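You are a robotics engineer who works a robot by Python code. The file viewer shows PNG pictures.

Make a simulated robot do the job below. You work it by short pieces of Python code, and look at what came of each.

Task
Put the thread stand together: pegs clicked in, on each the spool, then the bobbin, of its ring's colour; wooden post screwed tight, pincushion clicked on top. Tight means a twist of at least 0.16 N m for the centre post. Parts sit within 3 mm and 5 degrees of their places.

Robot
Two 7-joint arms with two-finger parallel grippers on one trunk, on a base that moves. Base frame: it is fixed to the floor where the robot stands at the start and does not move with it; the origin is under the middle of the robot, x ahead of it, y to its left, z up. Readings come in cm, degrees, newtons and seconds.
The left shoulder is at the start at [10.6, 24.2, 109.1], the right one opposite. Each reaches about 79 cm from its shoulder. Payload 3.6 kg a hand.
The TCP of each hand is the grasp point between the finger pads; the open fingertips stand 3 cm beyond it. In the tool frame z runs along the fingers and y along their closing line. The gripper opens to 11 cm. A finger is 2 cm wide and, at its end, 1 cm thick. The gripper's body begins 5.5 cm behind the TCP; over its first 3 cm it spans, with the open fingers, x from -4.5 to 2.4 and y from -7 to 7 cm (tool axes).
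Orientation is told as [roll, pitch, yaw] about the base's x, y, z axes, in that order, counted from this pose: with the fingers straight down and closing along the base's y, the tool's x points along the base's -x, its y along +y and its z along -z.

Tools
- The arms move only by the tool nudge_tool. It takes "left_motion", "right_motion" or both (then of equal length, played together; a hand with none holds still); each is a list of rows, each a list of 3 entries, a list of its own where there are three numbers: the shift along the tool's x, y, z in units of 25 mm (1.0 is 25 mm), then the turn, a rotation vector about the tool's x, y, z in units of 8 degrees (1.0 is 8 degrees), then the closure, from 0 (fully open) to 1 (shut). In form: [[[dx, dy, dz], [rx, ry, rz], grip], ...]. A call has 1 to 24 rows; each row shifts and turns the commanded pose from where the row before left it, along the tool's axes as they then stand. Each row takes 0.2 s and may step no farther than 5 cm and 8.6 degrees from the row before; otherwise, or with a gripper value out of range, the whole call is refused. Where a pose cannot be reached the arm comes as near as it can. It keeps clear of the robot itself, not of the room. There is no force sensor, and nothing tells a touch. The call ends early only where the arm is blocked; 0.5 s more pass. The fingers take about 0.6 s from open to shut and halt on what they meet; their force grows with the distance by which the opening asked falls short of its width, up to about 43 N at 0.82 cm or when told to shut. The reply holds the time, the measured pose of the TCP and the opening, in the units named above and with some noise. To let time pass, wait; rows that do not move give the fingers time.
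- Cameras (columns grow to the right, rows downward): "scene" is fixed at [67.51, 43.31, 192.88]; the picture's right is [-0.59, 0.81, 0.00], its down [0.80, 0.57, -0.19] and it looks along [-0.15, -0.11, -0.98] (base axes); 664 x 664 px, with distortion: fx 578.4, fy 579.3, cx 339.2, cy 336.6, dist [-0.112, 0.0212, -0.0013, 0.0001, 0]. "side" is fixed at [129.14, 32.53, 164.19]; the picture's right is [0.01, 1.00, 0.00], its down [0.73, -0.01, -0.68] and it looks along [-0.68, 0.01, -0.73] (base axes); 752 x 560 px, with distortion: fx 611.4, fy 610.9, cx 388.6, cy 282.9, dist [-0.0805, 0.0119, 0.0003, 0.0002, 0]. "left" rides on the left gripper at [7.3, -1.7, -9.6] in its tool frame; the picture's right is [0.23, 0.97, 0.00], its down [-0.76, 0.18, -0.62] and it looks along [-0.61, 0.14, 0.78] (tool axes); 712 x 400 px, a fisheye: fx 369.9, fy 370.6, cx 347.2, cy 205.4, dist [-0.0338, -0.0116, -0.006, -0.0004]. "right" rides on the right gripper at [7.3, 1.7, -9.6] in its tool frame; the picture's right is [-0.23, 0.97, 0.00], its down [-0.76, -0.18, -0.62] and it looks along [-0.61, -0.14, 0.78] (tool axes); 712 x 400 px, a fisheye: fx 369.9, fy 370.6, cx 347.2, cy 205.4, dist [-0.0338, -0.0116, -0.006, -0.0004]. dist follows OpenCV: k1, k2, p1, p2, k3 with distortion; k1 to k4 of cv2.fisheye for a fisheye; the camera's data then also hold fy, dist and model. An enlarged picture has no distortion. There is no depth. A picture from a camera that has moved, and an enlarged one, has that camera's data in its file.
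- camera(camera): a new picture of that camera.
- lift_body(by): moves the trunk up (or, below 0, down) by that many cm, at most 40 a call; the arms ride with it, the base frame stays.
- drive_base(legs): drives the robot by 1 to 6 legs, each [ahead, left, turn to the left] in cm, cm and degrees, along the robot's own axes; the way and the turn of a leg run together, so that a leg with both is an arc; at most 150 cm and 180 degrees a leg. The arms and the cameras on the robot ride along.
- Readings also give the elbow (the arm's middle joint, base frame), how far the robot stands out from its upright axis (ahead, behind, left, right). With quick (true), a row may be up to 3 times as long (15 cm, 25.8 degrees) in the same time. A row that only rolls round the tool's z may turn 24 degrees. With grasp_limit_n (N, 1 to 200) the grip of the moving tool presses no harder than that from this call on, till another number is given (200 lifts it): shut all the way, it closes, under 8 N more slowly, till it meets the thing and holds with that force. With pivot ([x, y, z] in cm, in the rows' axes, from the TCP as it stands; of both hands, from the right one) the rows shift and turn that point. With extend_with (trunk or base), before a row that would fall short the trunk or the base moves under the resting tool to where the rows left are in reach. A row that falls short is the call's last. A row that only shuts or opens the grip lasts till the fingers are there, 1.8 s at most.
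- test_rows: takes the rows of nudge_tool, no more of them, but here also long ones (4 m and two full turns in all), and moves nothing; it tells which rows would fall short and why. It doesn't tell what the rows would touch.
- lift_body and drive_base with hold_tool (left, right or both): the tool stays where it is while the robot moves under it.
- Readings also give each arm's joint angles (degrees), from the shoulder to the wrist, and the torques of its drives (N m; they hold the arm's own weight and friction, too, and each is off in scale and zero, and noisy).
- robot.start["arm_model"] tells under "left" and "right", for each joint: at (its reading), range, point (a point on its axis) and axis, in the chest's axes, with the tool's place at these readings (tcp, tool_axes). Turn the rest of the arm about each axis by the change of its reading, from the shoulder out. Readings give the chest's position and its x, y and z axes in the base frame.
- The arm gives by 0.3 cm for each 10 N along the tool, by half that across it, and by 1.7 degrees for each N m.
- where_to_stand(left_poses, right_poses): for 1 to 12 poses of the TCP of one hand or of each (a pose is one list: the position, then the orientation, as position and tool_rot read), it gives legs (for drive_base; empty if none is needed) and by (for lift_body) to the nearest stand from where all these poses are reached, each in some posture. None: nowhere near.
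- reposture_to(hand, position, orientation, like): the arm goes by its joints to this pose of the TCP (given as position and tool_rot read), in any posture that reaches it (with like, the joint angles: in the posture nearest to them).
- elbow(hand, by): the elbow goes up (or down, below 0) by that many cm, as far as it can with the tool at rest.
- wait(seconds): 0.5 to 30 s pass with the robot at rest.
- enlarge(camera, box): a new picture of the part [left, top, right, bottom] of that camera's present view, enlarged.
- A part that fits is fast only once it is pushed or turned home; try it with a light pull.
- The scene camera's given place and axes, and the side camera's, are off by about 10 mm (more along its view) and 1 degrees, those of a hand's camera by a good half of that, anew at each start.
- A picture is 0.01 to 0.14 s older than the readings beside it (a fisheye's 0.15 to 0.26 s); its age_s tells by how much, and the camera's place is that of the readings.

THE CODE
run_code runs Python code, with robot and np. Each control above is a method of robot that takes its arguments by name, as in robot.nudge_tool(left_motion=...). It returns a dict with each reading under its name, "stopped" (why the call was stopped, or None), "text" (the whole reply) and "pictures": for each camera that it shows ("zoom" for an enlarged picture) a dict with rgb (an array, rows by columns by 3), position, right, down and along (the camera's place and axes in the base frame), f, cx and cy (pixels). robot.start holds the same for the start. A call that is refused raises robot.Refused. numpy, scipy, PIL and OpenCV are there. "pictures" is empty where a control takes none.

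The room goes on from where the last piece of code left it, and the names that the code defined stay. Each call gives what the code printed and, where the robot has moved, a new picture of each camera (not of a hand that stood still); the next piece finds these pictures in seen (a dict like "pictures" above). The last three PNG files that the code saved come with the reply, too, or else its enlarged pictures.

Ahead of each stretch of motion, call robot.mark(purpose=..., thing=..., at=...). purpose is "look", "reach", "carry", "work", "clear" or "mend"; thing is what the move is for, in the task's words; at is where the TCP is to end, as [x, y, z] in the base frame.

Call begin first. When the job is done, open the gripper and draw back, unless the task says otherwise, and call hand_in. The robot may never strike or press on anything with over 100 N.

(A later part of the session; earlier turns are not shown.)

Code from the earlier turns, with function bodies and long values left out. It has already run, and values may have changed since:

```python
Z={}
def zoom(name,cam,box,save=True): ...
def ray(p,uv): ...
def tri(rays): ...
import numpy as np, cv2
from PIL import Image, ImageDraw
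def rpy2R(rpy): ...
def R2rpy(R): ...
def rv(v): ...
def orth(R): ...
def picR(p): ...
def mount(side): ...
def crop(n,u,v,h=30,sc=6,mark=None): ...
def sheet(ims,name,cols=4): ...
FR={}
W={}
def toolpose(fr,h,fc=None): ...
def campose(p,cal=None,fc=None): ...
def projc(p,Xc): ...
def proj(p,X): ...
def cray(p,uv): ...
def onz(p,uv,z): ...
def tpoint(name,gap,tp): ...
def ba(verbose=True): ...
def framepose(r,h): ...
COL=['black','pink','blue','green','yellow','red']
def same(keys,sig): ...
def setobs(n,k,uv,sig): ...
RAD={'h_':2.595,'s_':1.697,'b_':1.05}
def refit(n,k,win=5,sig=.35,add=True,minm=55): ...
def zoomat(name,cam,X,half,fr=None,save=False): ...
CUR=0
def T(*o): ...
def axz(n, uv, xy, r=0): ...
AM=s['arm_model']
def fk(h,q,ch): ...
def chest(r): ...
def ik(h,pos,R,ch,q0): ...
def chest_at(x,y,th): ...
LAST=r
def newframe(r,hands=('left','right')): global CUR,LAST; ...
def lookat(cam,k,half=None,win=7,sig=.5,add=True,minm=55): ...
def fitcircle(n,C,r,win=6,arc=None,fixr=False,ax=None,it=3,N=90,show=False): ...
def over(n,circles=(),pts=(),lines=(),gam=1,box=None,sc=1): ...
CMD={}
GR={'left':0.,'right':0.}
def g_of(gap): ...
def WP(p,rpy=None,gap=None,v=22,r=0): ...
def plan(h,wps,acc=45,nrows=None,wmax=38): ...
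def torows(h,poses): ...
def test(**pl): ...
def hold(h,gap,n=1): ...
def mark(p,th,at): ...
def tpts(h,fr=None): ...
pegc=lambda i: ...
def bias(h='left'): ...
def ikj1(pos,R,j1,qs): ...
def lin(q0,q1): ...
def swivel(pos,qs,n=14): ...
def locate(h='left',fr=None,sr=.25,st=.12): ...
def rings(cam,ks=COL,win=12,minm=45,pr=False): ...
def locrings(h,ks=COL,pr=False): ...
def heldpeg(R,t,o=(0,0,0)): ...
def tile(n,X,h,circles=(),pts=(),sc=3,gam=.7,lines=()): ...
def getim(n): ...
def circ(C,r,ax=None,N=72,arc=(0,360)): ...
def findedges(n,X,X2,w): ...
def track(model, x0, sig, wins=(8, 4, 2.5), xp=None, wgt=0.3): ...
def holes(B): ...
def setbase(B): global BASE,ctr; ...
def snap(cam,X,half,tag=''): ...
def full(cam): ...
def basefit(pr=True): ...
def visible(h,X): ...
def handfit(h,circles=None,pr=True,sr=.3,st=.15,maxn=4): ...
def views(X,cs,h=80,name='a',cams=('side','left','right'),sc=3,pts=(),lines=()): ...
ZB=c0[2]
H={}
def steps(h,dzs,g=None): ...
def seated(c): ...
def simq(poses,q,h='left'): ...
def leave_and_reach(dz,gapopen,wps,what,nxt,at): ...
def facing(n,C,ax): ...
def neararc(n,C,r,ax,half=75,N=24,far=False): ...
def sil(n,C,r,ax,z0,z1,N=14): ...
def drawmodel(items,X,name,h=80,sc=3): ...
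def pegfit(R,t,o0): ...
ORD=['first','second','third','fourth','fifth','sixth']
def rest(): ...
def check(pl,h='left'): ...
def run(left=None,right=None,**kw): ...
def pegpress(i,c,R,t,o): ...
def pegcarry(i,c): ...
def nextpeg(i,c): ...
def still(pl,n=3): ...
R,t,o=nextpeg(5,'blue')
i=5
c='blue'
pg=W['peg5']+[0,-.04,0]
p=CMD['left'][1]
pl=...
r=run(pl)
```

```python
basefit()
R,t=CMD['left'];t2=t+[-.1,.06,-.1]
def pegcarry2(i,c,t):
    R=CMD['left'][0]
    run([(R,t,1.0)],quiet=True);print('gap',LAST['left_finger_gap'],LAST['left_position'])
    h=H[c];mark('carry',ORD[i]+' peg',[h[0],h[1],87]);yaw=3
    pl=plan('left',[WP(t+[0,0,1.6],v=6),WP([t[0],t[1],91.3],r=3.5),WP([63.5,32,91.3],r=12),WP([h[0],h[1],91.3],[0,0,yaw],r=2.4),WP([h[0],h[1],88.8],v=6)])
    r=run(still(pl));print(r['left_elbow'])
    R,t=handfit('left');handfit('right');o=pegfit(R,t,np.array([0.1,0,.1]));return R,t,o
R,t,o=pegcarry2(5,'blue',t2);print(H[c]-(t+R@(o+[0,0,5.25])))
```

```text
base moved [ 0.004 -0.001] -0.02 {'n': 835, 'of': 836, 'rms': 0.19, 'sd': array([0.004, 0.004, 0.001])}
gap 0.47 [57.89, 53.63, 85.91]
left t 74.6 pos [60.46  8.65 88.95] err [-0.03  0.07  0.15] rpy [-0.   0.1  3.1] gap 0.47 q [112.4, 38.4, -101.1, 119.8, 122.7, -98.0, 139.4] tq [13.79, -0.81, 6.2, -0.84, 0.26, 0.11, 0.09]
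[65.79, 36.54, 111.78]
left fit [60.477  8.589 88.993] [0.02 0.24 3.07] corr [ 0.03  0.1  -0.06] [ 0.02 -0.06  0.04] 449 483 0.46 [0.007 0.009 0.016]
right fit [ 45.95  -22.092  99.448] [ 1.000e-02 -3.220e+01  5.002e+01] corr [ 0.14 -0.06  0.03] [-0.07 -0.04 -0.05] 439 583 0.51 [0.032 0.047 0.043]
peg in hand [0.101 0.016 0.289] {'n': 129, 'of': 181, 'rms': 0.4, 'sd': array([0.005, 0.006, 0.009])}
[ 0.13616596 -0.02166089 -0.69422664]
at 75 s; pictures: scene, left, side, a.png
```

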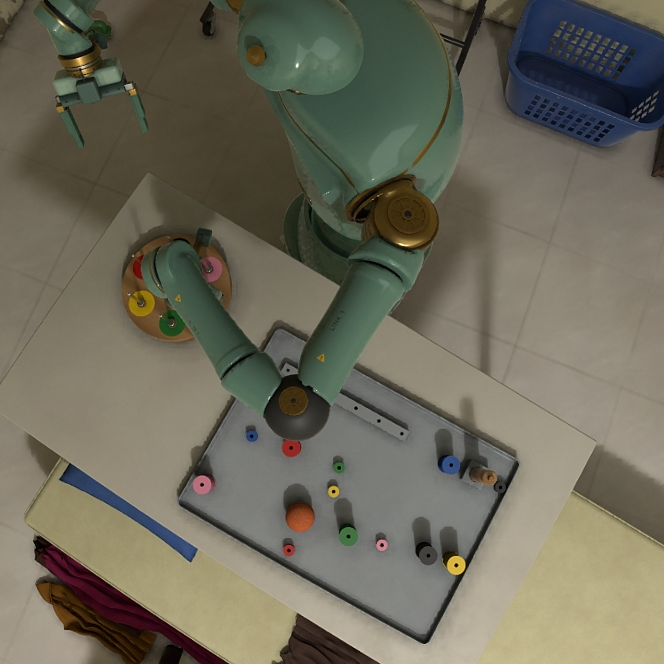

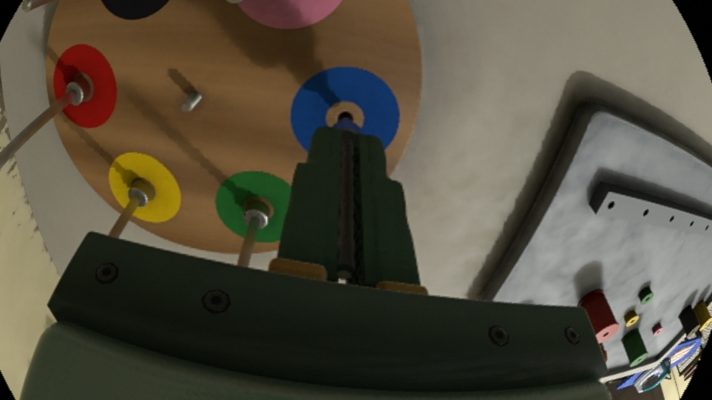

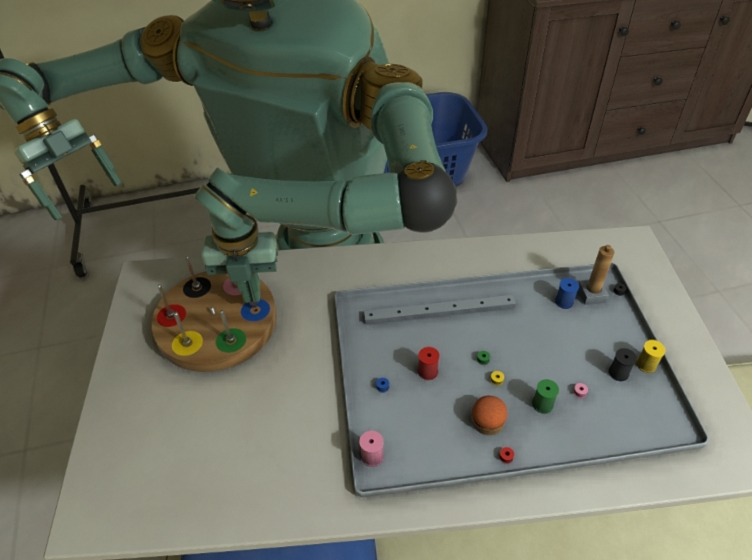

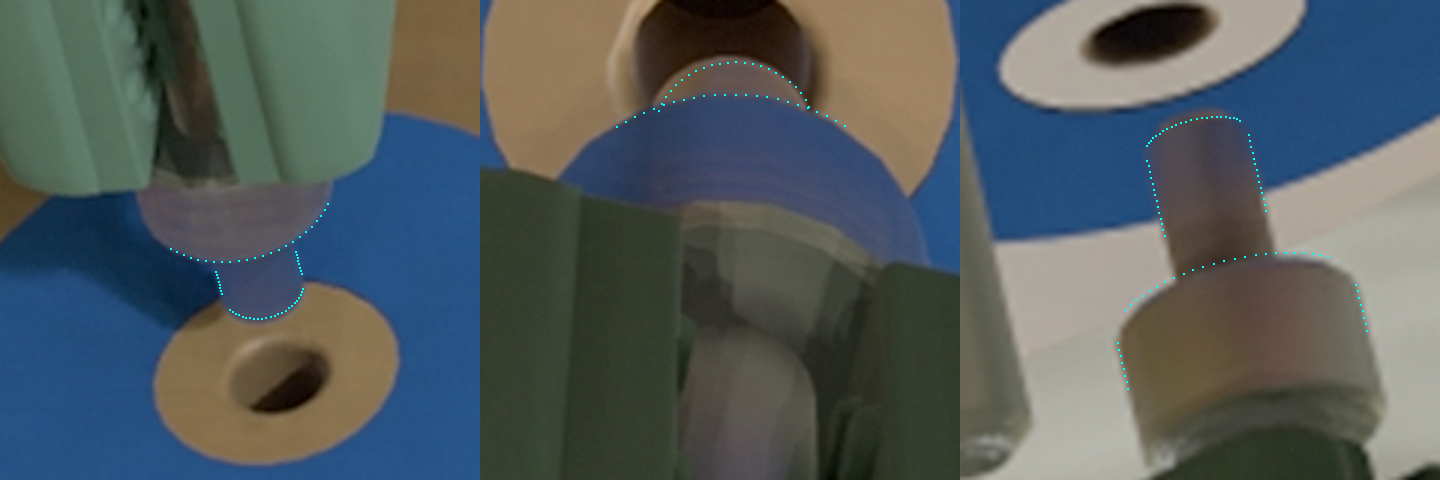

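```python
pegpress(5,'blue',R,t,o)
PT={k:W[k].copy() for k in W if k[:2] in('s_','b_')}
def remeasure(k,pr=True):
    ns=[snap(c,PT[k],30) for c in('side','scene')];r0=RAD[k[:2]]
    def model(x):return [(n,*circ(np.r_[x,PT[k][2]],rr,N=N)) for n in ns for rr,N in((r0,72),(.353,24))]
    x,info=track(model,PT[k][:2],[.3,.3],wins=(10,5,2.5))
    if pr:print(k,(x-PT[k][:2]).round(2),info['n'],info['of'],info['rms'])
    if info['n']>60:PT[k]=np.r_[x,PT[k][2]]
for k in PT:remeasure(k)
```

```text
corr [ 0.136 -0.022 -0.694]
left t 76.1 pos [60.7   8.55 87.08] err [ 0.07 -0.    0.82] rpy [-0.   0.   3.1] gap 0.47 q [108.0, 38.2, -100.5, 118.7, 118.8, -97.8, 139.1] tq [8.34, -1.58, 1.61, -0.42, -0.13, 0.4, 0.23]
above seat -0.02
left t 77.2 pos [60.72  8.51 87.23] err [ 0.1  -0.04  0.02] rpy [-0.1  0.   3.1] gap 0.59 q [108.5, 38.4, -100.6, 119.0, 119.1, -97.8, 139.2] tq [15.38, -1.18, 7.59, 0.11, 0.13, 0.2, 0.11]
right fit [ 46.003 -22.076  99.435] [ -0.16 -32.13  50.27] corr [-0.01 -0.05  0.22] [-0.01 -0.01 -0.04] 467 609 0.5 [0.031 0.033 0.036]
s_blue [-0.07 -0.01] 182 184 0.33
b_black [-0.07 -0.02] 178 185 0.37
s_red [-0.06 -0.  ] 168 172 0.5
b_blue [-0.05 -0.01] 177 183 0.43
s_pink [-0.05 -0.  ] 155 180 0.53
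b_green [-0.06 -0.01] 182 187 0.42
b_yellow [-0.06 -0.02] 189 192 0.33
b_red [-0.06 -0.  ] 179 190 0.48
s_green [-0.07 -0.01] 185 187 0.41
b_pink [-0.06 -0.  ] 181 192 0.4
s_black [-0.06 -0.01] 165 178 0.38
s_yellow [-0.07 -0.01] 184 188 0.42
at 77 s; pictures: scene, left, side, a.png
```

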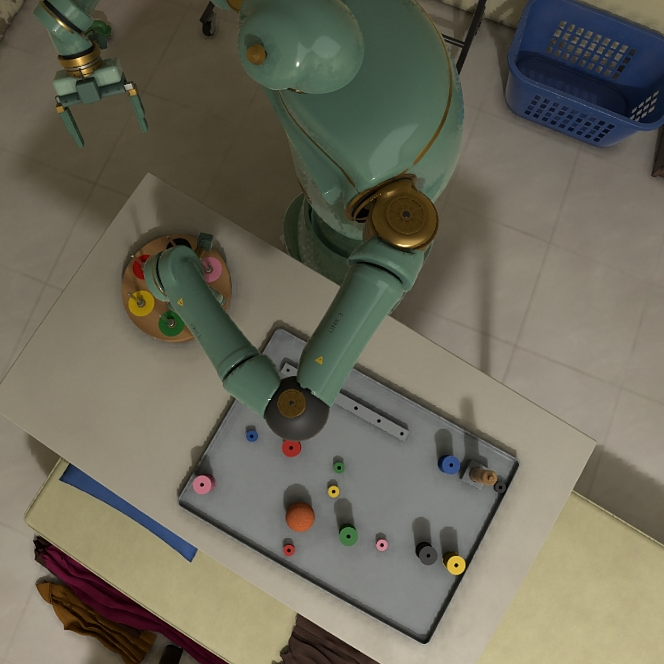

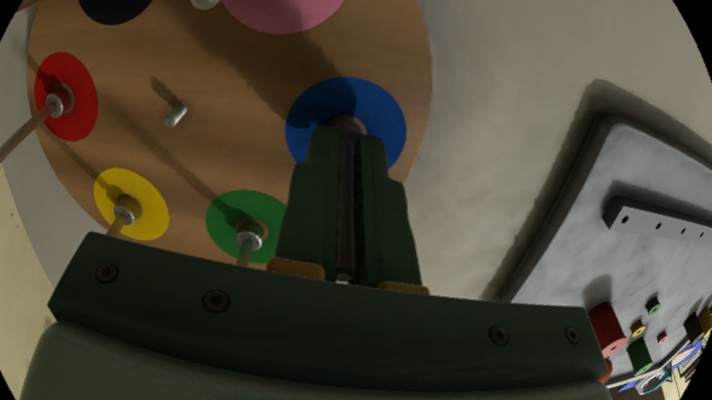

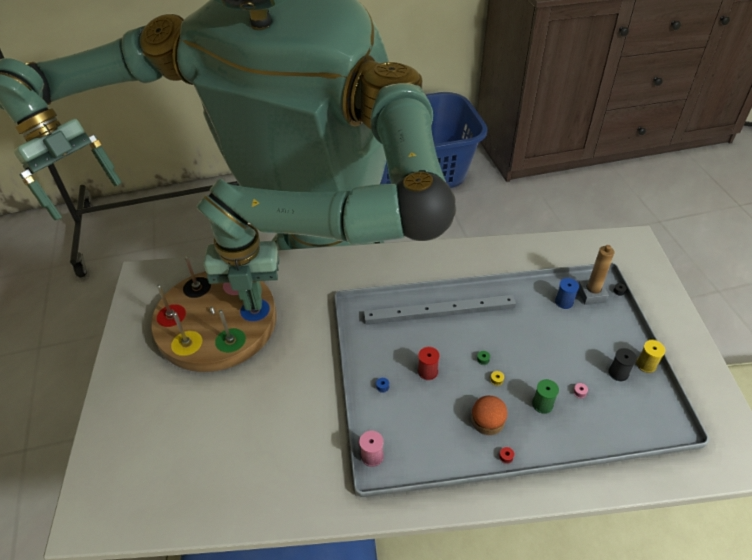

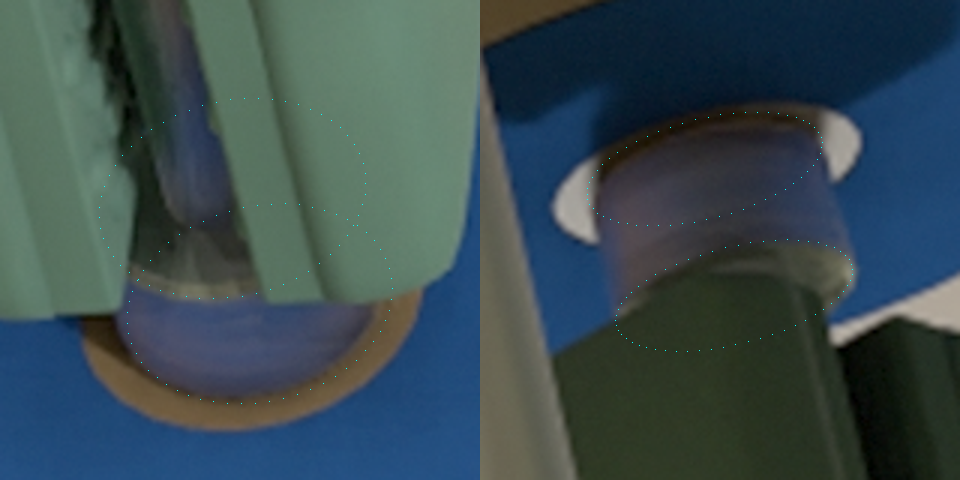

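```python
k='s_red';P_=PT[k];p=CMD['left'][1]
pl=leave_and_reach(-.22,2.6,[WP([p[0],p[1],96.5],r=2.5),WP([P_[0],P_[1],94],[0,0,7],5.0,r=4),WP([P_[0],P_[1],85.2],v=12)],'sixth peg','red spool',[P_[0],P_[1],85.2])
r=run(pl);print(r['left_elbow'])
basefit();handfit('right')
TILT={}
def pegtip(c,cams=('side','scene','right')):
    ns=[snap(cam,H[c]+[0,0,4.5],{'side':28,'scene':28,'right':55}[cam]) for cam in cams]
    def model(x):
        a=np.array([x[0],x[1],7.75]);ax=rv(np.cross([0,0,1],a/np.linalg.norm(a)));it=[]
        for n in ns:it+=sil(n,H[c],.293,ax,2,7.4,25)
        for n in ns:
            if n!='scene_t':it.append(neararc(n,H[c]+ax@[0,0,.85+x[2]],.69,ax,80,30,far=True))
        return it
    x,info=track(model,[0,0,0],[.15,.15,.1],wins=(6,3,2.5));print(c,x.round(3),info);TILT[c]=x;return model(x)
for c in COL:m=pegtip(c)
drawmodel(m,H[c]+[0,0,4.5],'a',h=250,sc=1)
```

```text
left t 81.5 pos [72.11 38.39 85.29] err [-0.04 -0.01  0.09] rpy [ 0.2 -0.1  6.8] gap 5.02 q [108.1, 87.6, -102.9, 113.2, 116.5, -98.4, 88.7] tq [7.7, -1.15, 6.56, 0.52, 0.17, 0.16, 0.12]
[52.16, 58.86, 108.5]
base moved [0.012 0.   ] -0.07 {'n': 827, 'of': 831, 'rms': 0.2, 'sd': array([0.004, 0.004, 0.001])}
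right fit [ 45.955 -22.037  99.424] [ -0.06 -32.21  50.05] corr [ 0.11 -0.03  0.05] [-0.05  0.   -0.03] 461 610 0.49 [0.031 0.033 0.037]
black [-0.041  0.027  0.003] {'n': 174, 'of': 188, 'rms': 0.45, 'sd': array([0.01 , 0.011, 0.011])}
pink [ 0.128  0.006 -0.054] {'n': 161, 'of': 178, 'rms': 0.38, 'sd': array([0.008, 0.009, 0.016])}
blue [ 0.014  0.008 -0.008] {'n': 170, 'of': 192, 'rms': 0.5, 'sd': array([0.009, 0.01 , 0.016])}
green [ 0.098 -0.002 -0.015] {'n': 141, 'of': 188, 'rms': 0.42, 'sd': array([0.009, 0.012, 0.016])}
yellow [-0.072  0.039 -0.022] {'n': 175, 'of': 184, 'rms': 0.46, 'sd': array([0.007, 0.011, 0.015])}
red [ 0.012 -0.002  0.01 ] {'n': 179, 'of': 190, 'rms': 0.37, 'sd': array([0.009, 0.01 , 0.013])}
at 82 s; pictures: scene, left, side, a.png
```

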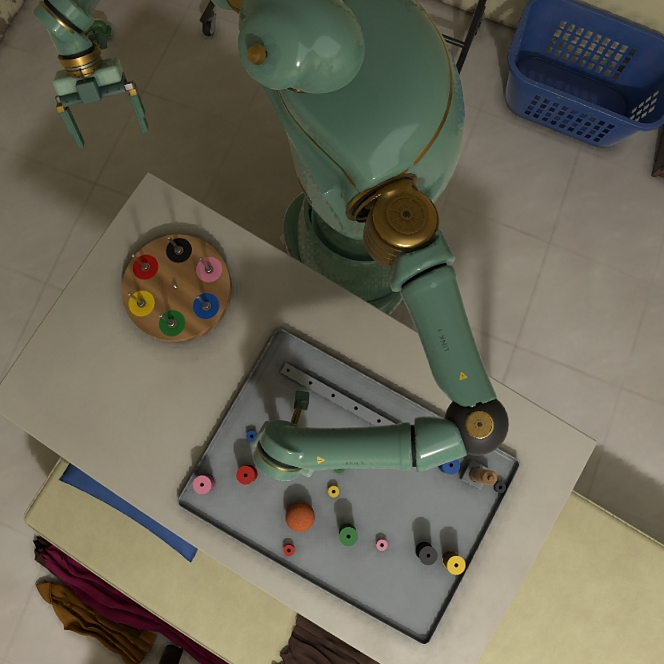

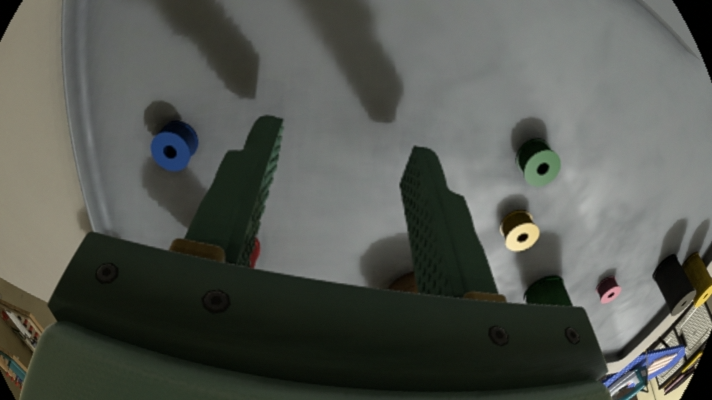

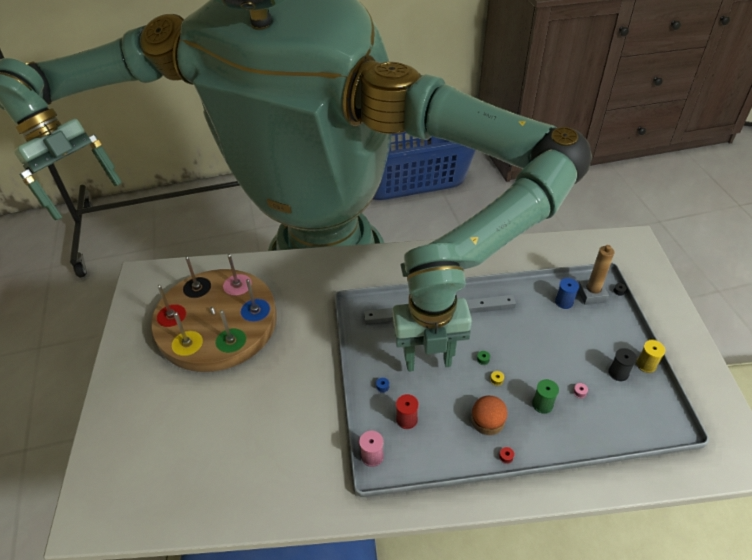

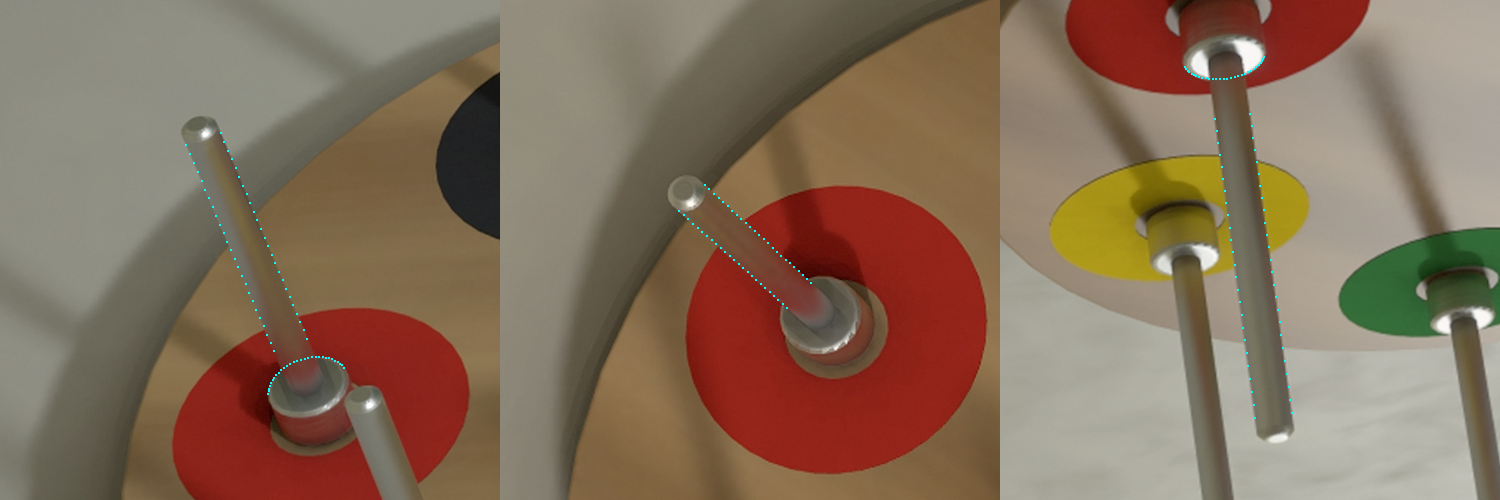

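```python
print([ (q[1].round(1).tolist(),round(11*(1-q[2]),2)) for q in pl])
X=T((full('side'),407,403),(full('scene'),245.5,475))[0];print(X)
PT['s_red']=np.r_[X[:2],PT['s_red'][2]]
for k in ['s_red','s_red','s_pink','b_blue','b_red','b_yellow','b_green']:remeasure(k)
print(PT['s_red'])
zoomat('sd_x','side',PT['s_red']-[0,0,2],45,save=True)
```

```text
[([60.6, 8.6, 88.4], 2.6), ([60.6, 8.6, 91.5], 2.6), ([60.8, 8.9, 95.6], 2.63), ([62.2, 12.7, 96.2], 2.93), ([63.7, 16.6, 95.8], 3.25), ([65.2, 20.5, 95.5], 3.56), ([66.8, 24.4, 95.2], 3.88), ([68.3, 28.4, 94.8], 4.19), ([69.8, 32.3, 94.5], 4.51), ([71.3, 36.2, 94.0], 4.82), ([72.1, 38.3, 91.2], 4.99), ([72.1, 38.4, 88.7], 5.0), ([72.1, 38.4, 86.4], 5.0), ([72.1, 38.4, 85.2], 5.0)]
[81.04 34.67 85.04]
s_red [0.06 0.02] 154 186 0.47
s_red [0. 0.] 158 186 0.47
s_pink [0. 0.] 158 183 0.52
b_blue [-0.  0.] 154 171 0.51
b_red [-0.  0.] 178 190 0.47
b_yellow [-0.  0.] 190 192 0.33
b_green [0. 0.] 130 134 0.35
[81.09846272 34.68986664 84.93996394]
at 82 s; pictures: sd_x.png
```

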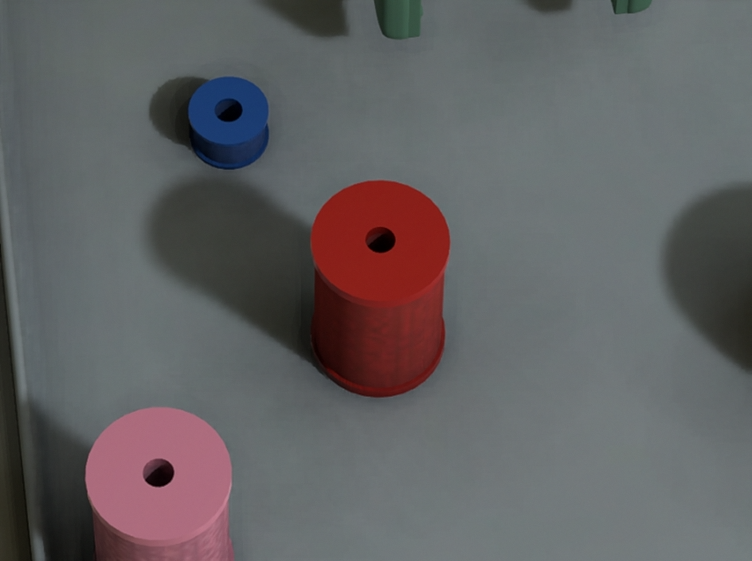

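```python
P_=PT['s_red'];p=CMD['left'][1];mark('mend','red spool',[P_[0],P_[1],85.2])
tg=np.array([P_[0],P_[1],85.15])
pl=plan('left',[WP(p+(tg-p)*.15,[0,0,2],6.5,v=6),WP(p+(tg-p)*.6,[0,0,-14],v=8),WP(tg,[0,0,-15],v=8)])
r=run(still(pl,1))
def inhand_pick(k):
    R,t=toolpose(CUR,'left');n=snap('left',PT[k],370*RAD[k[:2]]*1.5/np.linalg.norm(campose(Z[full('left')])[1]-PT[k]))
    def model(x):return [(n,*circ(np.r_[x,PT[k][2]],rr,N=N)) for rr,N in((RAD[k[:2]],90),(.353,36))]
    x,info=track(model,PT[k][:2],[.3,.3],wins=(30,15,6,3));d=np.r_[x,PT[k][2]]-t
    print(k,'seen from hand: offset',d.round(2),info);return d
d=inhand_pick('s_red')
```

```text
left t 84.1 pos [81.25 34.68 85.14] err [ 0.15 -0.01 -0.01] rpy [ -0.1   0.1 -14.6] gap 6.54 q [109.0, 70.5, -104.8, 89.9, 120.7, -95.6, 59.1] tq [11.13, -1.07, 6.67, -0.16, 0.17, 0.24, 0.16]
s_red seen from hand: offset [ 0.01 -0.05 -0.2 ] {'n': 51, 'of': 97, 'rms': 0.45, 'sd': array([0.004, 0.005])}
at 84 s; pictures: scene, left, side, 510_zoom.png
```

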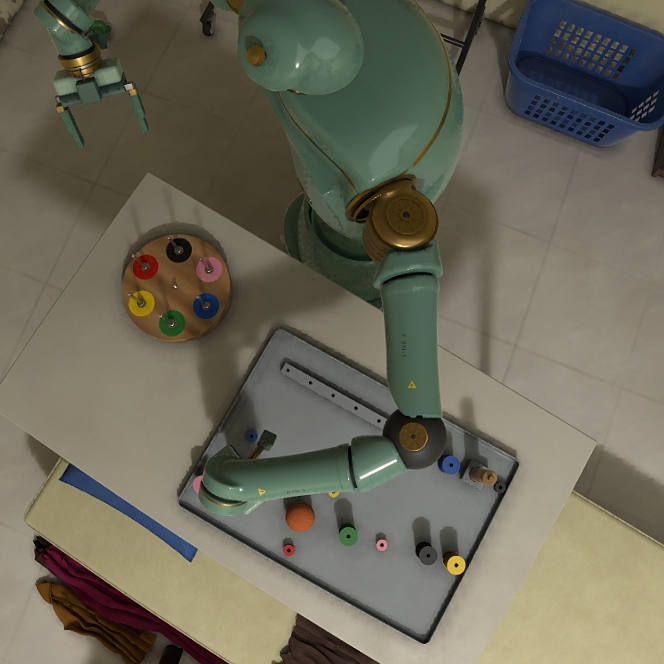

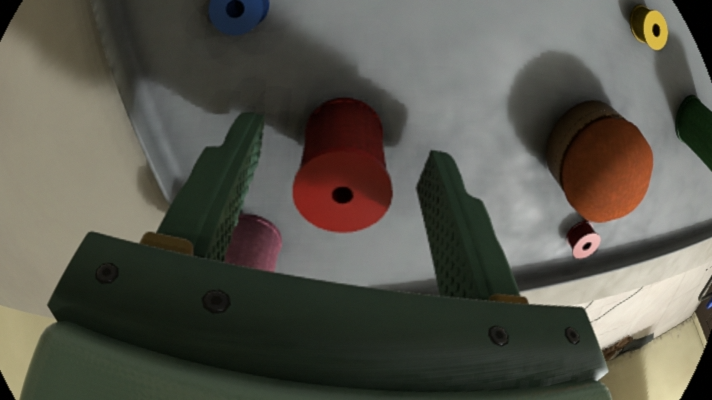

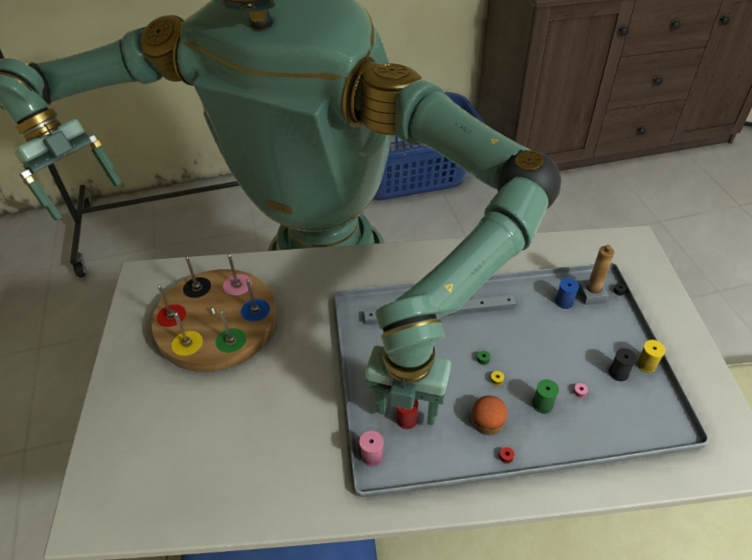

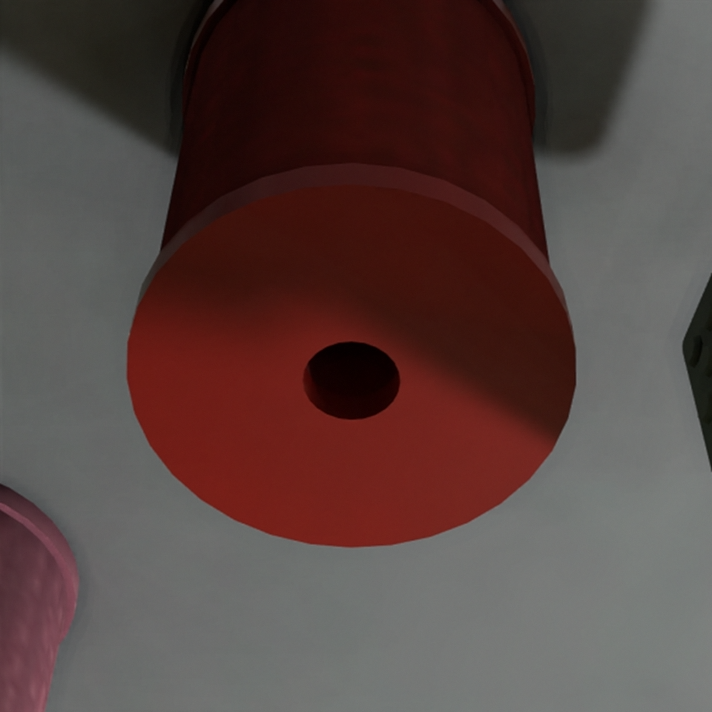

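```python
def tipof(c):return H[c]+[TILT[c][0],TILT[c][1],7.75]
HT={'s_':4.6,'b_':1.2};NAME={'s_':'spool','b_':'bobbin'}
def nm(k):return k[2:]+' '+NAME[k[:2]]
def heldfit(k,R,t,A0,o0,cams=('side','left','right'),draw=True,wins=(14,7,4,2.5)):
    # A0: the part's axes in the tool frame (z up along the part); o0: centre of its top in the tool frame
    r0=RAD[k[:2]];h=HT[k[:2]];Xm=t+R@(o0-A0[:,2]*h/2)
    ns=[snap(c,Xm,{'side':25,'left':105 if k[0]=='s' else 60,'right':50 if k[0]=='s' else 34}[c]) for c in cams]
    def geo(x):
        ax=R@rv([x[3],x[4],0])@A0;top=t+R@(o0+x[:3]);return ax,top,top-ax[:,2]*h
    def model(x):
        ax,top,bot=geo(x);it=[]
        for n in ns:
            if n=='left_t':it+=[neararc(n,top,r0,ax,55,40,far=True),(n,*circ(top,.353,ax,40)),neararc(n,bot,r0,ax,50,40)]
            else:it+=[neararc(n,bot,r0,ax,80,40)]
        return it
    x,info=track(model,np.zeros(5),[.2,.1,.15,.004,.015],wins=wins);ax,top,bot=geo(x)
    print('in hand',(o0+x[:3]).round(3),'tilt',np.degrees(x[3:]).round(2),'axis',np.degrees(ax[:2,2]).round(2),info['n'],info['of'],info['rms'])
    if draw:
        it=model(x)+[(n,*circ(tipof(k[2:]),.17,None,14)) for n in ns if n!='left_t'];ims=[]
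        for n in ns:
            im=over(n,gam=.65);d=ImageDraw.Draw(im)
            for i in it:
                if i[0]==n:
                    for a,b in proj(n,i[1]):d.rectangle((round(a),round(b),round(a)+1,round(b)+1),fill=(0,255,255))
            w,hh=im.size;ims.append(im.crop(((w-hh)//2,0,(w+hh)//2,hh)).resize((560,560),Image.LANCZOS))
        sheet(ims,'a',len(ims))
    return ax,bot
HELD={}
def grip_and_carry(k,via=(),rpy=(0,0,5),force=25,d=(0,0,0),lift=3,liftdir=None):
    R,t=CMD['left'];t=t+d;c=k[2:]
    run([(R,t,1.0)],quiet=True,grasp_limit_n=force);print('gap',LAST['left_finger_gap'],LAST['left_position'])
    Rt,tt=toolpose(CUR,'left');o0=Rt.T@(PT[k]-tt);A0=R.T.copy();o0[1]=0;HELD.update(k=k,o0=o0,A0=A0)
    R2=rpy2R(rpy);off=R2@(o0-A0[:,2]*HT[k[:2]]);tg=tipof(c)+[0,0,.55]-off
    mark('carry',nm(k),tg-[0,0,7.4 if k[0]=='s' else 2.8])
    zt=tg[2]+2
    wps=[WP(t+[0,0,1.2],v=7),WP(t+[0,0,lift+3],r=3)]+[WP([v[0],v[1],zt if len(v)<3 else v[2]],v[3] if len(v)>3 else None,r=8) for v in via]+[WP([tg[0],tg[1],zt],rpy,r=1.8),WP(tg,v=5)]
    pl=plan('left',wps);check(pl);r=run(still(pl));print(r['left_elbow'])
    return hover()
def hover():
    k=HELD['k'];R,t=handfit('left');handfit('right');ax,bot=heldfit(k,R,t,HELD['A0'],HELD['o0'])
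    print('to tip',(tipof(k[2:])-bot).round(3));HELD.update(R=R,t=t,ax=ax,bot=bot)
grip_and_carry('s_red',via=[(73,19)])
```

```text
gap 3.25 [81.23, 34.68, 85.23]
rows 15 margins [43. 33. 40. 39. 22. 54. 41.] end [ 125.   10. -107.   87.  140.  -95.  131.] elbow min z 109.5 [ 63.  22. 119.]
left t 89.4 pos [61.78 -6.12 95.95] err [0.09 0.03 0.09] rpy [-0.2  0.1  5. ] gap 3.25 q [124.4, 10.8, -105.5, 87.1, 139.8, -95.8, 131.6] tq [15.68, 1.29, 6.15, -1.92, 0.2, 0.17, 0.05]
[62.74, 22.76, 119.14]
left fit [61.629 -6.108 96.004] [-0.11 -0.05  4.92] corr [ 0.12 -0.13 -0.03] [-0.15  0.01  0.05] 419 453 0.53 [0.024 0.023 0.02 ]
right fit [ 45.948 -22.078  99.405] [-4.000e-02 -3.225e+01  5.004e+01] corr [ 0.14 -0.05  0.05] [-0.06 -0.02 -0.04] 469 646 0.47 [0.031 0.03  0.034]
in hand [0.08  0.029 0.165] tilt [ 0.01 -1.33] axis [-1.39  0.01] 105 143 0.38
to tip [-0.049 -0.075 -0.73 ]
at 89 s; pictures: scene, left, side, a.png
```

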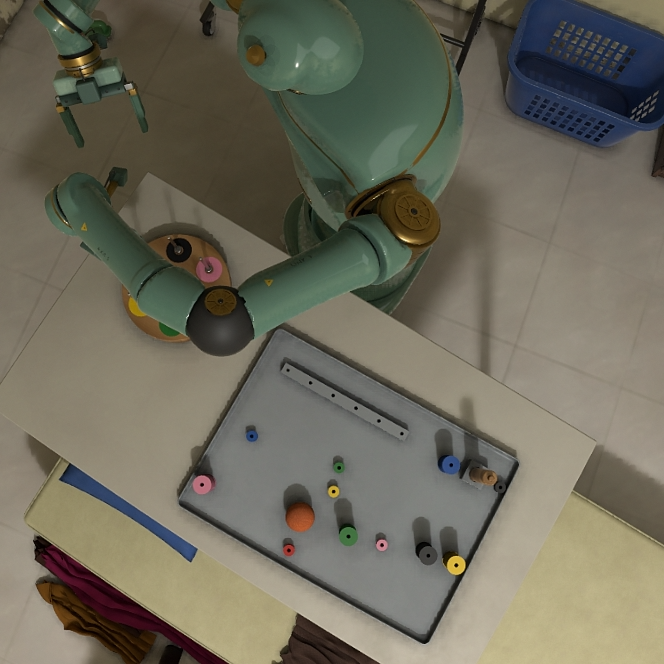

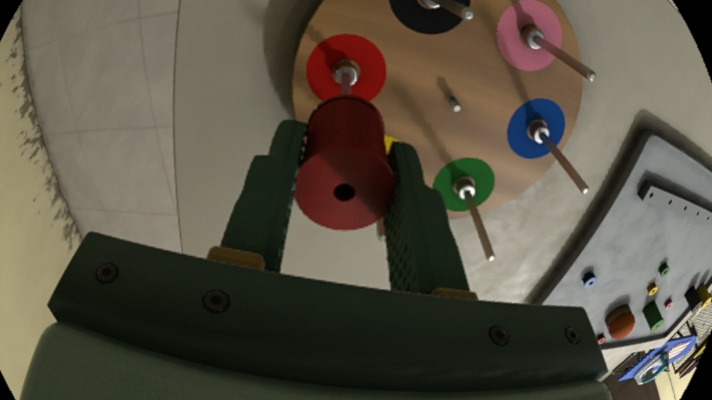

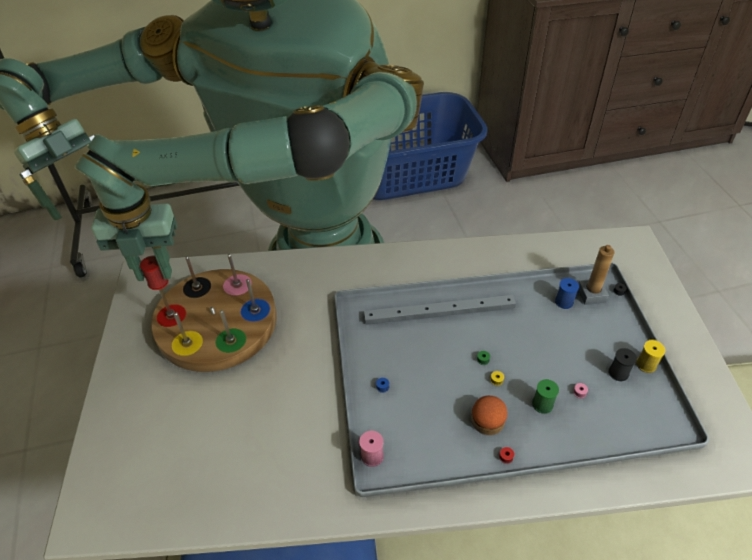

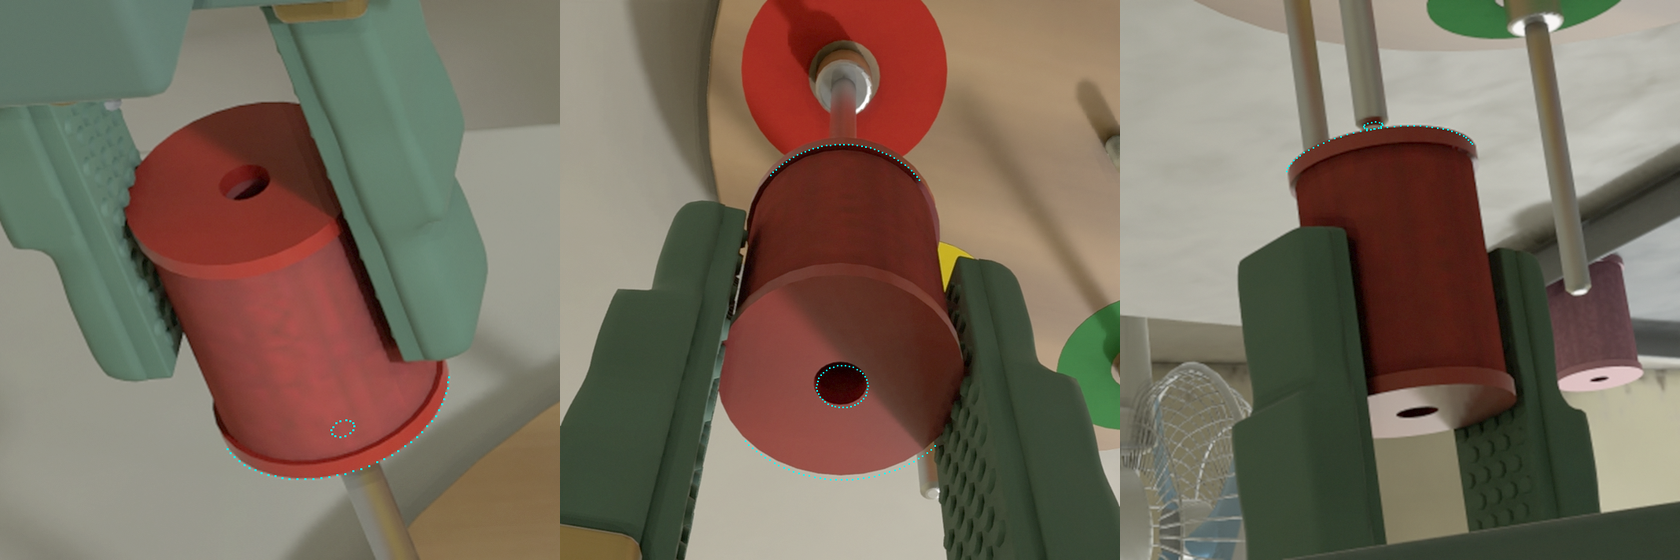

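```python
FL={'s_':.25,'b_':.13}
def heldfit(k,R,t,A0,o0,cams=('side','left','right'),draw=True,wins=(4,3,2.5)):
    r0=RAD[k[:2]];h=HT[k[:2]];fl=FL[k[:2]];Xm=t+R@(o0-A0[:,2]*h/2)
    ns=[snap(c,Xm,{'side':25,'left':105 if k[0]=='s' else 60,'right':50 if k[0]=='s' else 34}[c]) for c in cams]
    def geo(x):
        ax=R@rv([x[3],x[4],0])@A0;top=t+R@(o0+x[:3]);return ax,top,top-ax[:,2]*h
    def m0(x):
        ax,top,bot=geo(np.r_[x,0,0]);it=[]
        for n in ns:
            it+=[(n,*circ(top,.353,ax,40))] if n!='right_t' else []
            it+=[neararc(n,top,r0,ax,45,40,far=True)] if n=='left_t' else []
        return it
    def model(x):
        ax,top,bot=geo(x);it=[]
        for n in ns:
            if n=='left_t':it+=[neararc(n,top,r0,ax,55,40,far=True),(n,*circ(top,.353,ax,40)),neararc(n,bot,r0,ax,50,40),neararc(n,top-ax[:,2]*fl,r0,ax,50,20)]
            else:it+=[neararc(n,bot,r0,ax,80,40),(n,*circ(top,.353,ax,24)),neararc(n,top,r0,ax,35,16,far=True)]
        return it
    x,info=track(m0,np.zeros(3),[.2,.1,.15],wins=(25,12,6,3));best=None
    for ty in(0,-1.2,1.2):
        y,info=track(model,np.r_[x,0,np.radians(ty)],[.2,.1,.15,.01,.02],wins=wins,xp=np.zeros(5))
        if best is None or info['n']>best[1]['n']:best=(y,info)
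    x,info=best;ax,top,bot=geo(x)
    print('in hand',(o0+x[:3]).round(3),'tilt',np.degrees(x[3:]).round(2),'axis',np.degrees(ax[:2,2]).round(2),info['n'],info['of'],info['rms'])
    if draw:
        it=model(x)+[(n,*circ(tipof(k[2:]),.17,None,14)) for n in ns if n!='left_t'];ims=[]
        for n in ns:
            im=over(n,gam=.65);d=ImageDraw.Draw(im)
            for i in it:
                if i[0]==n:
                    for a,b in proj(n,i[1]):d.rectangle((round(a),round(b),round(a)+1,round(b)+1),fill=(0,255,255))
            w,hh=im.size;ims.append(im.crop(((w-hh)//2,0,(w+hh)//2,hh)).resize((520,520),Image.LANCZOS))
        sheet(ims,'a',len(ims))
    return ax,bot
hover()
```

```text
left fit [61.629 -6.107 96.004] [-0.12 -0.05  4.92] corr [ 0.12 -0.13 -0.03] [-0.15  0.01  0.05] 418 453 0.53 [0.024 0.023 0.02 ]
right fit [ 45.948 -22.077  99.405] [-4.000e-02 -3.225e+01  5.004e+01] corr [ 0.14 -0.05  0.05] [-0.06 -0.02 -0.04] 469 646 0.47 [0.031 0.03  0.034]
in hand [0.066 0.003 0.228] tilt [-0.02  0.11] axis [0.05 0.11] 185 201 0.41
to tip [ 0.05  -0.044 -0.666]
at 89 s; pictures: a.png
```

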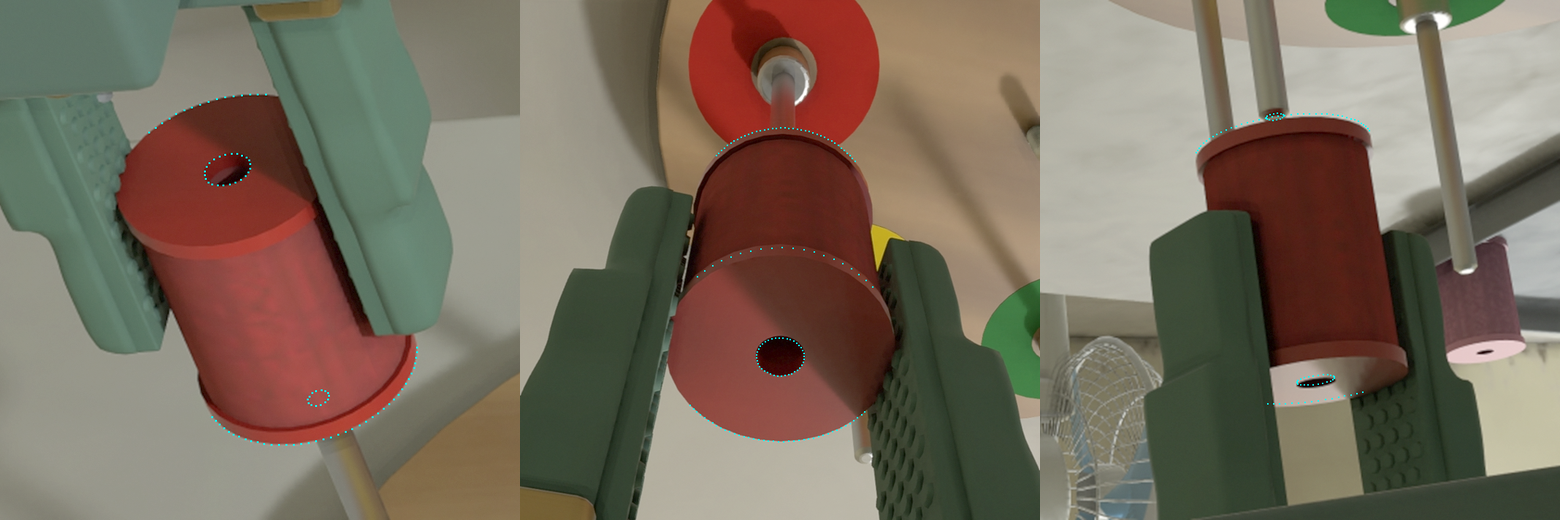

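```python
def thread(check_z=True):
    k=HELD['k'];c=k[2:];d=tipof(c)-HELD['bot'];assert np.hypot(*d[:2])<.4
    p=CMD['left'][1]+[d[0],d[1],0];e0=HELD['t'][2]-CMD['left'][1][2]
    zs=ZB+.85+(4.6 if k[0]=='b' else 0);drop=HELD['bot'][2]-zs;tl=np.r_[TILT[c][:2],0]/7.75
    r=run(plan('left',[WP(p+[0,0,min(d[2]+.35,-.1)],v=1.5),WP(p+[0,0,d[2]-.8],v=2.5)]),quiet=True)
    e=FR[CUR]['left'][1]-CMD['left'][1];print('engaged: err',e.round(2),'before',round(e0,2),r['left_joint torques'])
    if e[2]-e0>.3:print('BLOCKED');return False
    fin=p-tl*(drop+d[2])+[0,0,-drop+.02]
    r=run(still(plan('left',[WP(fin+[0,0,.6],v=7),WP(fin,v=3)]),1))
    return True
thread()
R,t=handfit('left');handfit('right');ax,bot=heldfit('s_red',R,t,HELD['A0'],HELD['o0']);print(bot-H['red'])
```

```text
engaged: err [-0.04  0.06  0.18] before 0.14 [15.68, 1.27, 6.25, -1.65, 0.12, 0.19, 0.13]
left t 92.1 pos [61.68 -6.28 88.37] err [-0.06 -0.08  0.05] rpy [-0.1  0.1  4.9] gap 3.25 q [116.2, 10.0, -108.4, 87.6, 129.2, -88.7, 130.7] tq [15.73, -0.32, 6.46, -1.91, 0.08, 0.27, 0.13]
left fit [61.705 -6.249 88.663] [ 0.18 -0.12  4.97] corr [ 0.35 -0.17  0.06] [0.03 0.03 0.29] 393 446 0.39 [0.009 0.011 0.017]
right fit [ 45.953 -22.059  99.426] [-5.000e-02 -3.220e+01  5.005e+01] corr [ 0.1  -0.02  0.05] [-0.05 -0.01 -0.02] 365 492 0.46 [0.036 0.033 0.04 ]
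in hand [-0.017  0.026  0.298] tilt [0.19 0.95] axis [0.82 0.07] 131 151 0.34
[ 0.05613489 -0.06606753  1.0045673 ]
at 92 s; pictures: scene, left, side, a.png
```

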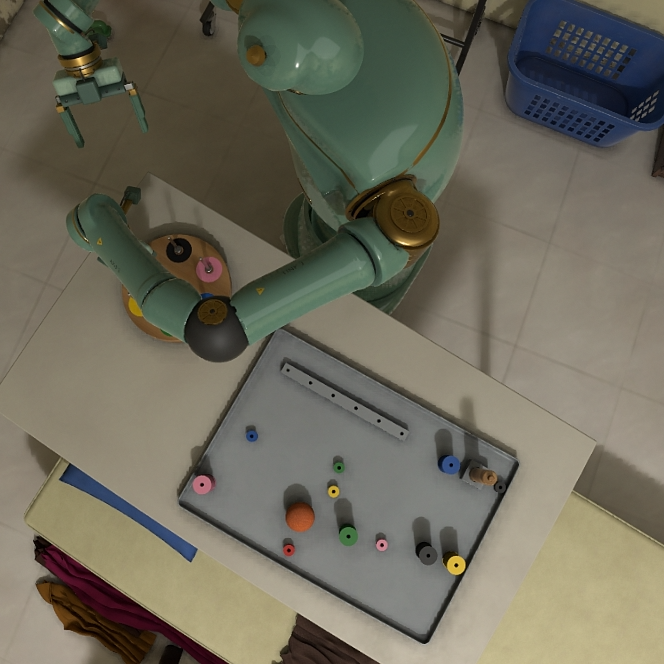

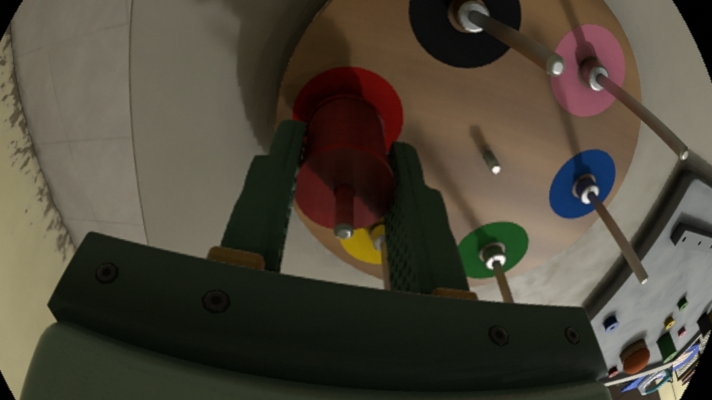

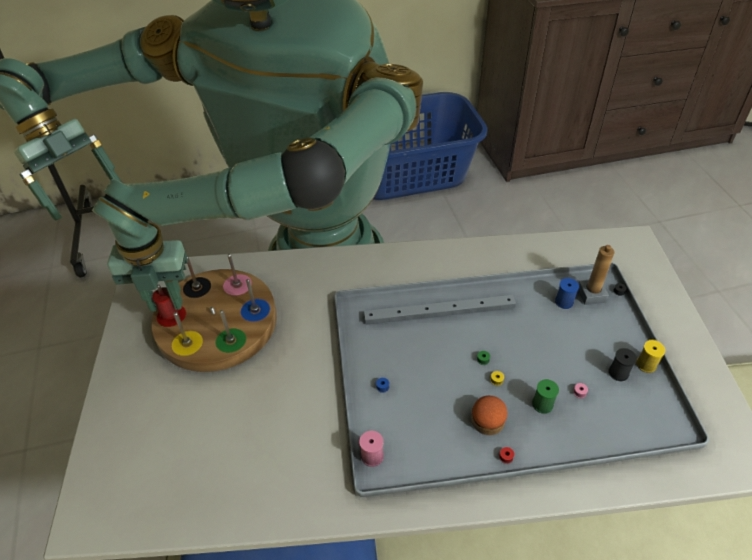

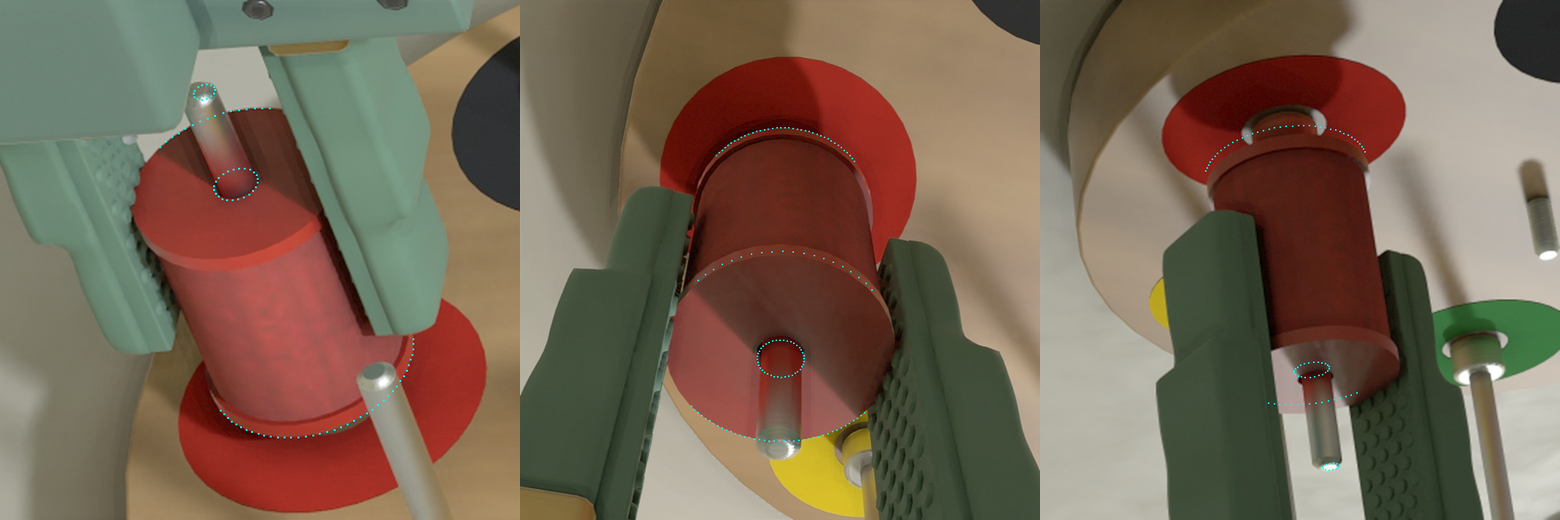

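```python
POST=np.array([55.62,69.48,92.85])
def check(pl,h='left'):
    o=simq(pl,LAST[h+'_joint angles'],h);Q=np.array([a[0] for a in o]);rg=np.array(AM[h]['range']);ch=chest(LAST)
    mg=np.minimum(Q-rg[:,0],rg[:,1]-Q).min(0);dm=99
    for q in Q:
        pts=fk(h,q,ch)[2]
        for a,b in((pts[1],pts[3]),(pts[3],pts[4]),(pts[4],pts[5])):dm=min(dm,np.linalg.norm(np.linspace(a,b,15)-POST,axis=1).min())
    print('rows',len(pl),'margins',mg.round(),'end',Q[-1].round(),'elbow',o[-1][1].round(),'arm axis to post top',round(dm,1));return mg.min(),dm
def release_and_reach(prev,gap0,k,rpy,gap,ztcp,via=(),stop=4.2,zup=96.5,off=(0,0,0),name=None,at=None):
    R,p=CMD['left'];P_=np.r_[(PT[k] if at is None else at)[:2],ztcp]+off;name=name or nm(k)
    sv=GR['left'];GR['left']=g_of(gap0)
    zv=max(ztcp+stop+4.5,93.5);first=np.array(via[0][:2] if via else P_[:2],float);u=first-p[:2];u*=min(1,9/np.linalg.norm(u))
    wps=[WP([p[0],p[1],p[2]+1],v=8),WP([p[0],p[1],zup],r=2.2),WP(np.r_[p[:2]+u,zup],None,gap,r=4)]+[WP(v[:3],v[3] if len(v)>3 else None,r=10) for v in via]+[WP([P_[0],P_[1],zv],rpy,r=3),WP(P_+[0,0,stop],v=8)]
    pl=plan('left',wps);GR['left']=sv
    mg,dm=check(pl);assert dm>8.5
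    mark('clear',prev,[p[0],p[1],zup]);run([(R,p,g_of(gap0))],quiet=True,grasp_limit_n=200)
    mark('reach',name,P_);r=run(still(pl,2));print(r['left_elbow']);HELD['tg']=P_
    basefit()
def look_pick(k):
    R,t=toolpose(CUR,'left');r0=RAD[k[:2]];n=snap('left',PT[k],max(45,370*r0*1.8/np.linalg.norm(campose(Z[full('left')])[1]-PT[k])))
    def model(x):C=np.r_[x,PT[k][2]];return [(n,*circ(C,.353,N=40)),neararc(n,C,r0,np.eye(3),70,40,far=True)]
    x,info=track(model,PT[k][:2],[.3,.3],wins=(25,12,6,3));d=np.r_[x-t[:2],0]-(HELD['tg']-[0,0,0]-PT[k])*[-1,-1,0]
    print(k,'needed shift',d.round(2),info['n'],info['of'],info['rms']);drawmodel(model(x),PT[k],'a',h=350,sc=.8);return d
release_and_reach('red spool',4.8,'s_black',[0,0,-30],6.0,85.2,via=[(67,32,96.5)])
d=look_pick('s_black')
```

```text
rows 23 margins [-3. 33. 20. 18. 22. 14. 40.] end [ 173.  110. -127.   67.  113. -140.    9.] elbow [ 47.  60. 101.] arm axis to post top 10.2
left t 99.1 pos [73.02 70.23 89.52] err [0.03 0.16 0.12] rpy [  0.1  -0.2 -29.8] gap 5.94 q [144.9, 104.4, -115.0, 66.3, 118.2, -123.4, 1.9] tq [1.82, -13.52, 5.69, 1.72, 0.27, 0.14, 0.17]
[45.63, 61.81, 104.33]
base moved [-0. -0.] -0.0 {'n': 799, 'of': 803, 'rms': 0.19, 'sd': array([0.004, 0.004, 0.001])}
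s_black needed shift [-0.06 -0.14  0.  ] 58 80 0.37
at 99 s; pictures: scene, left, side, a.png
```

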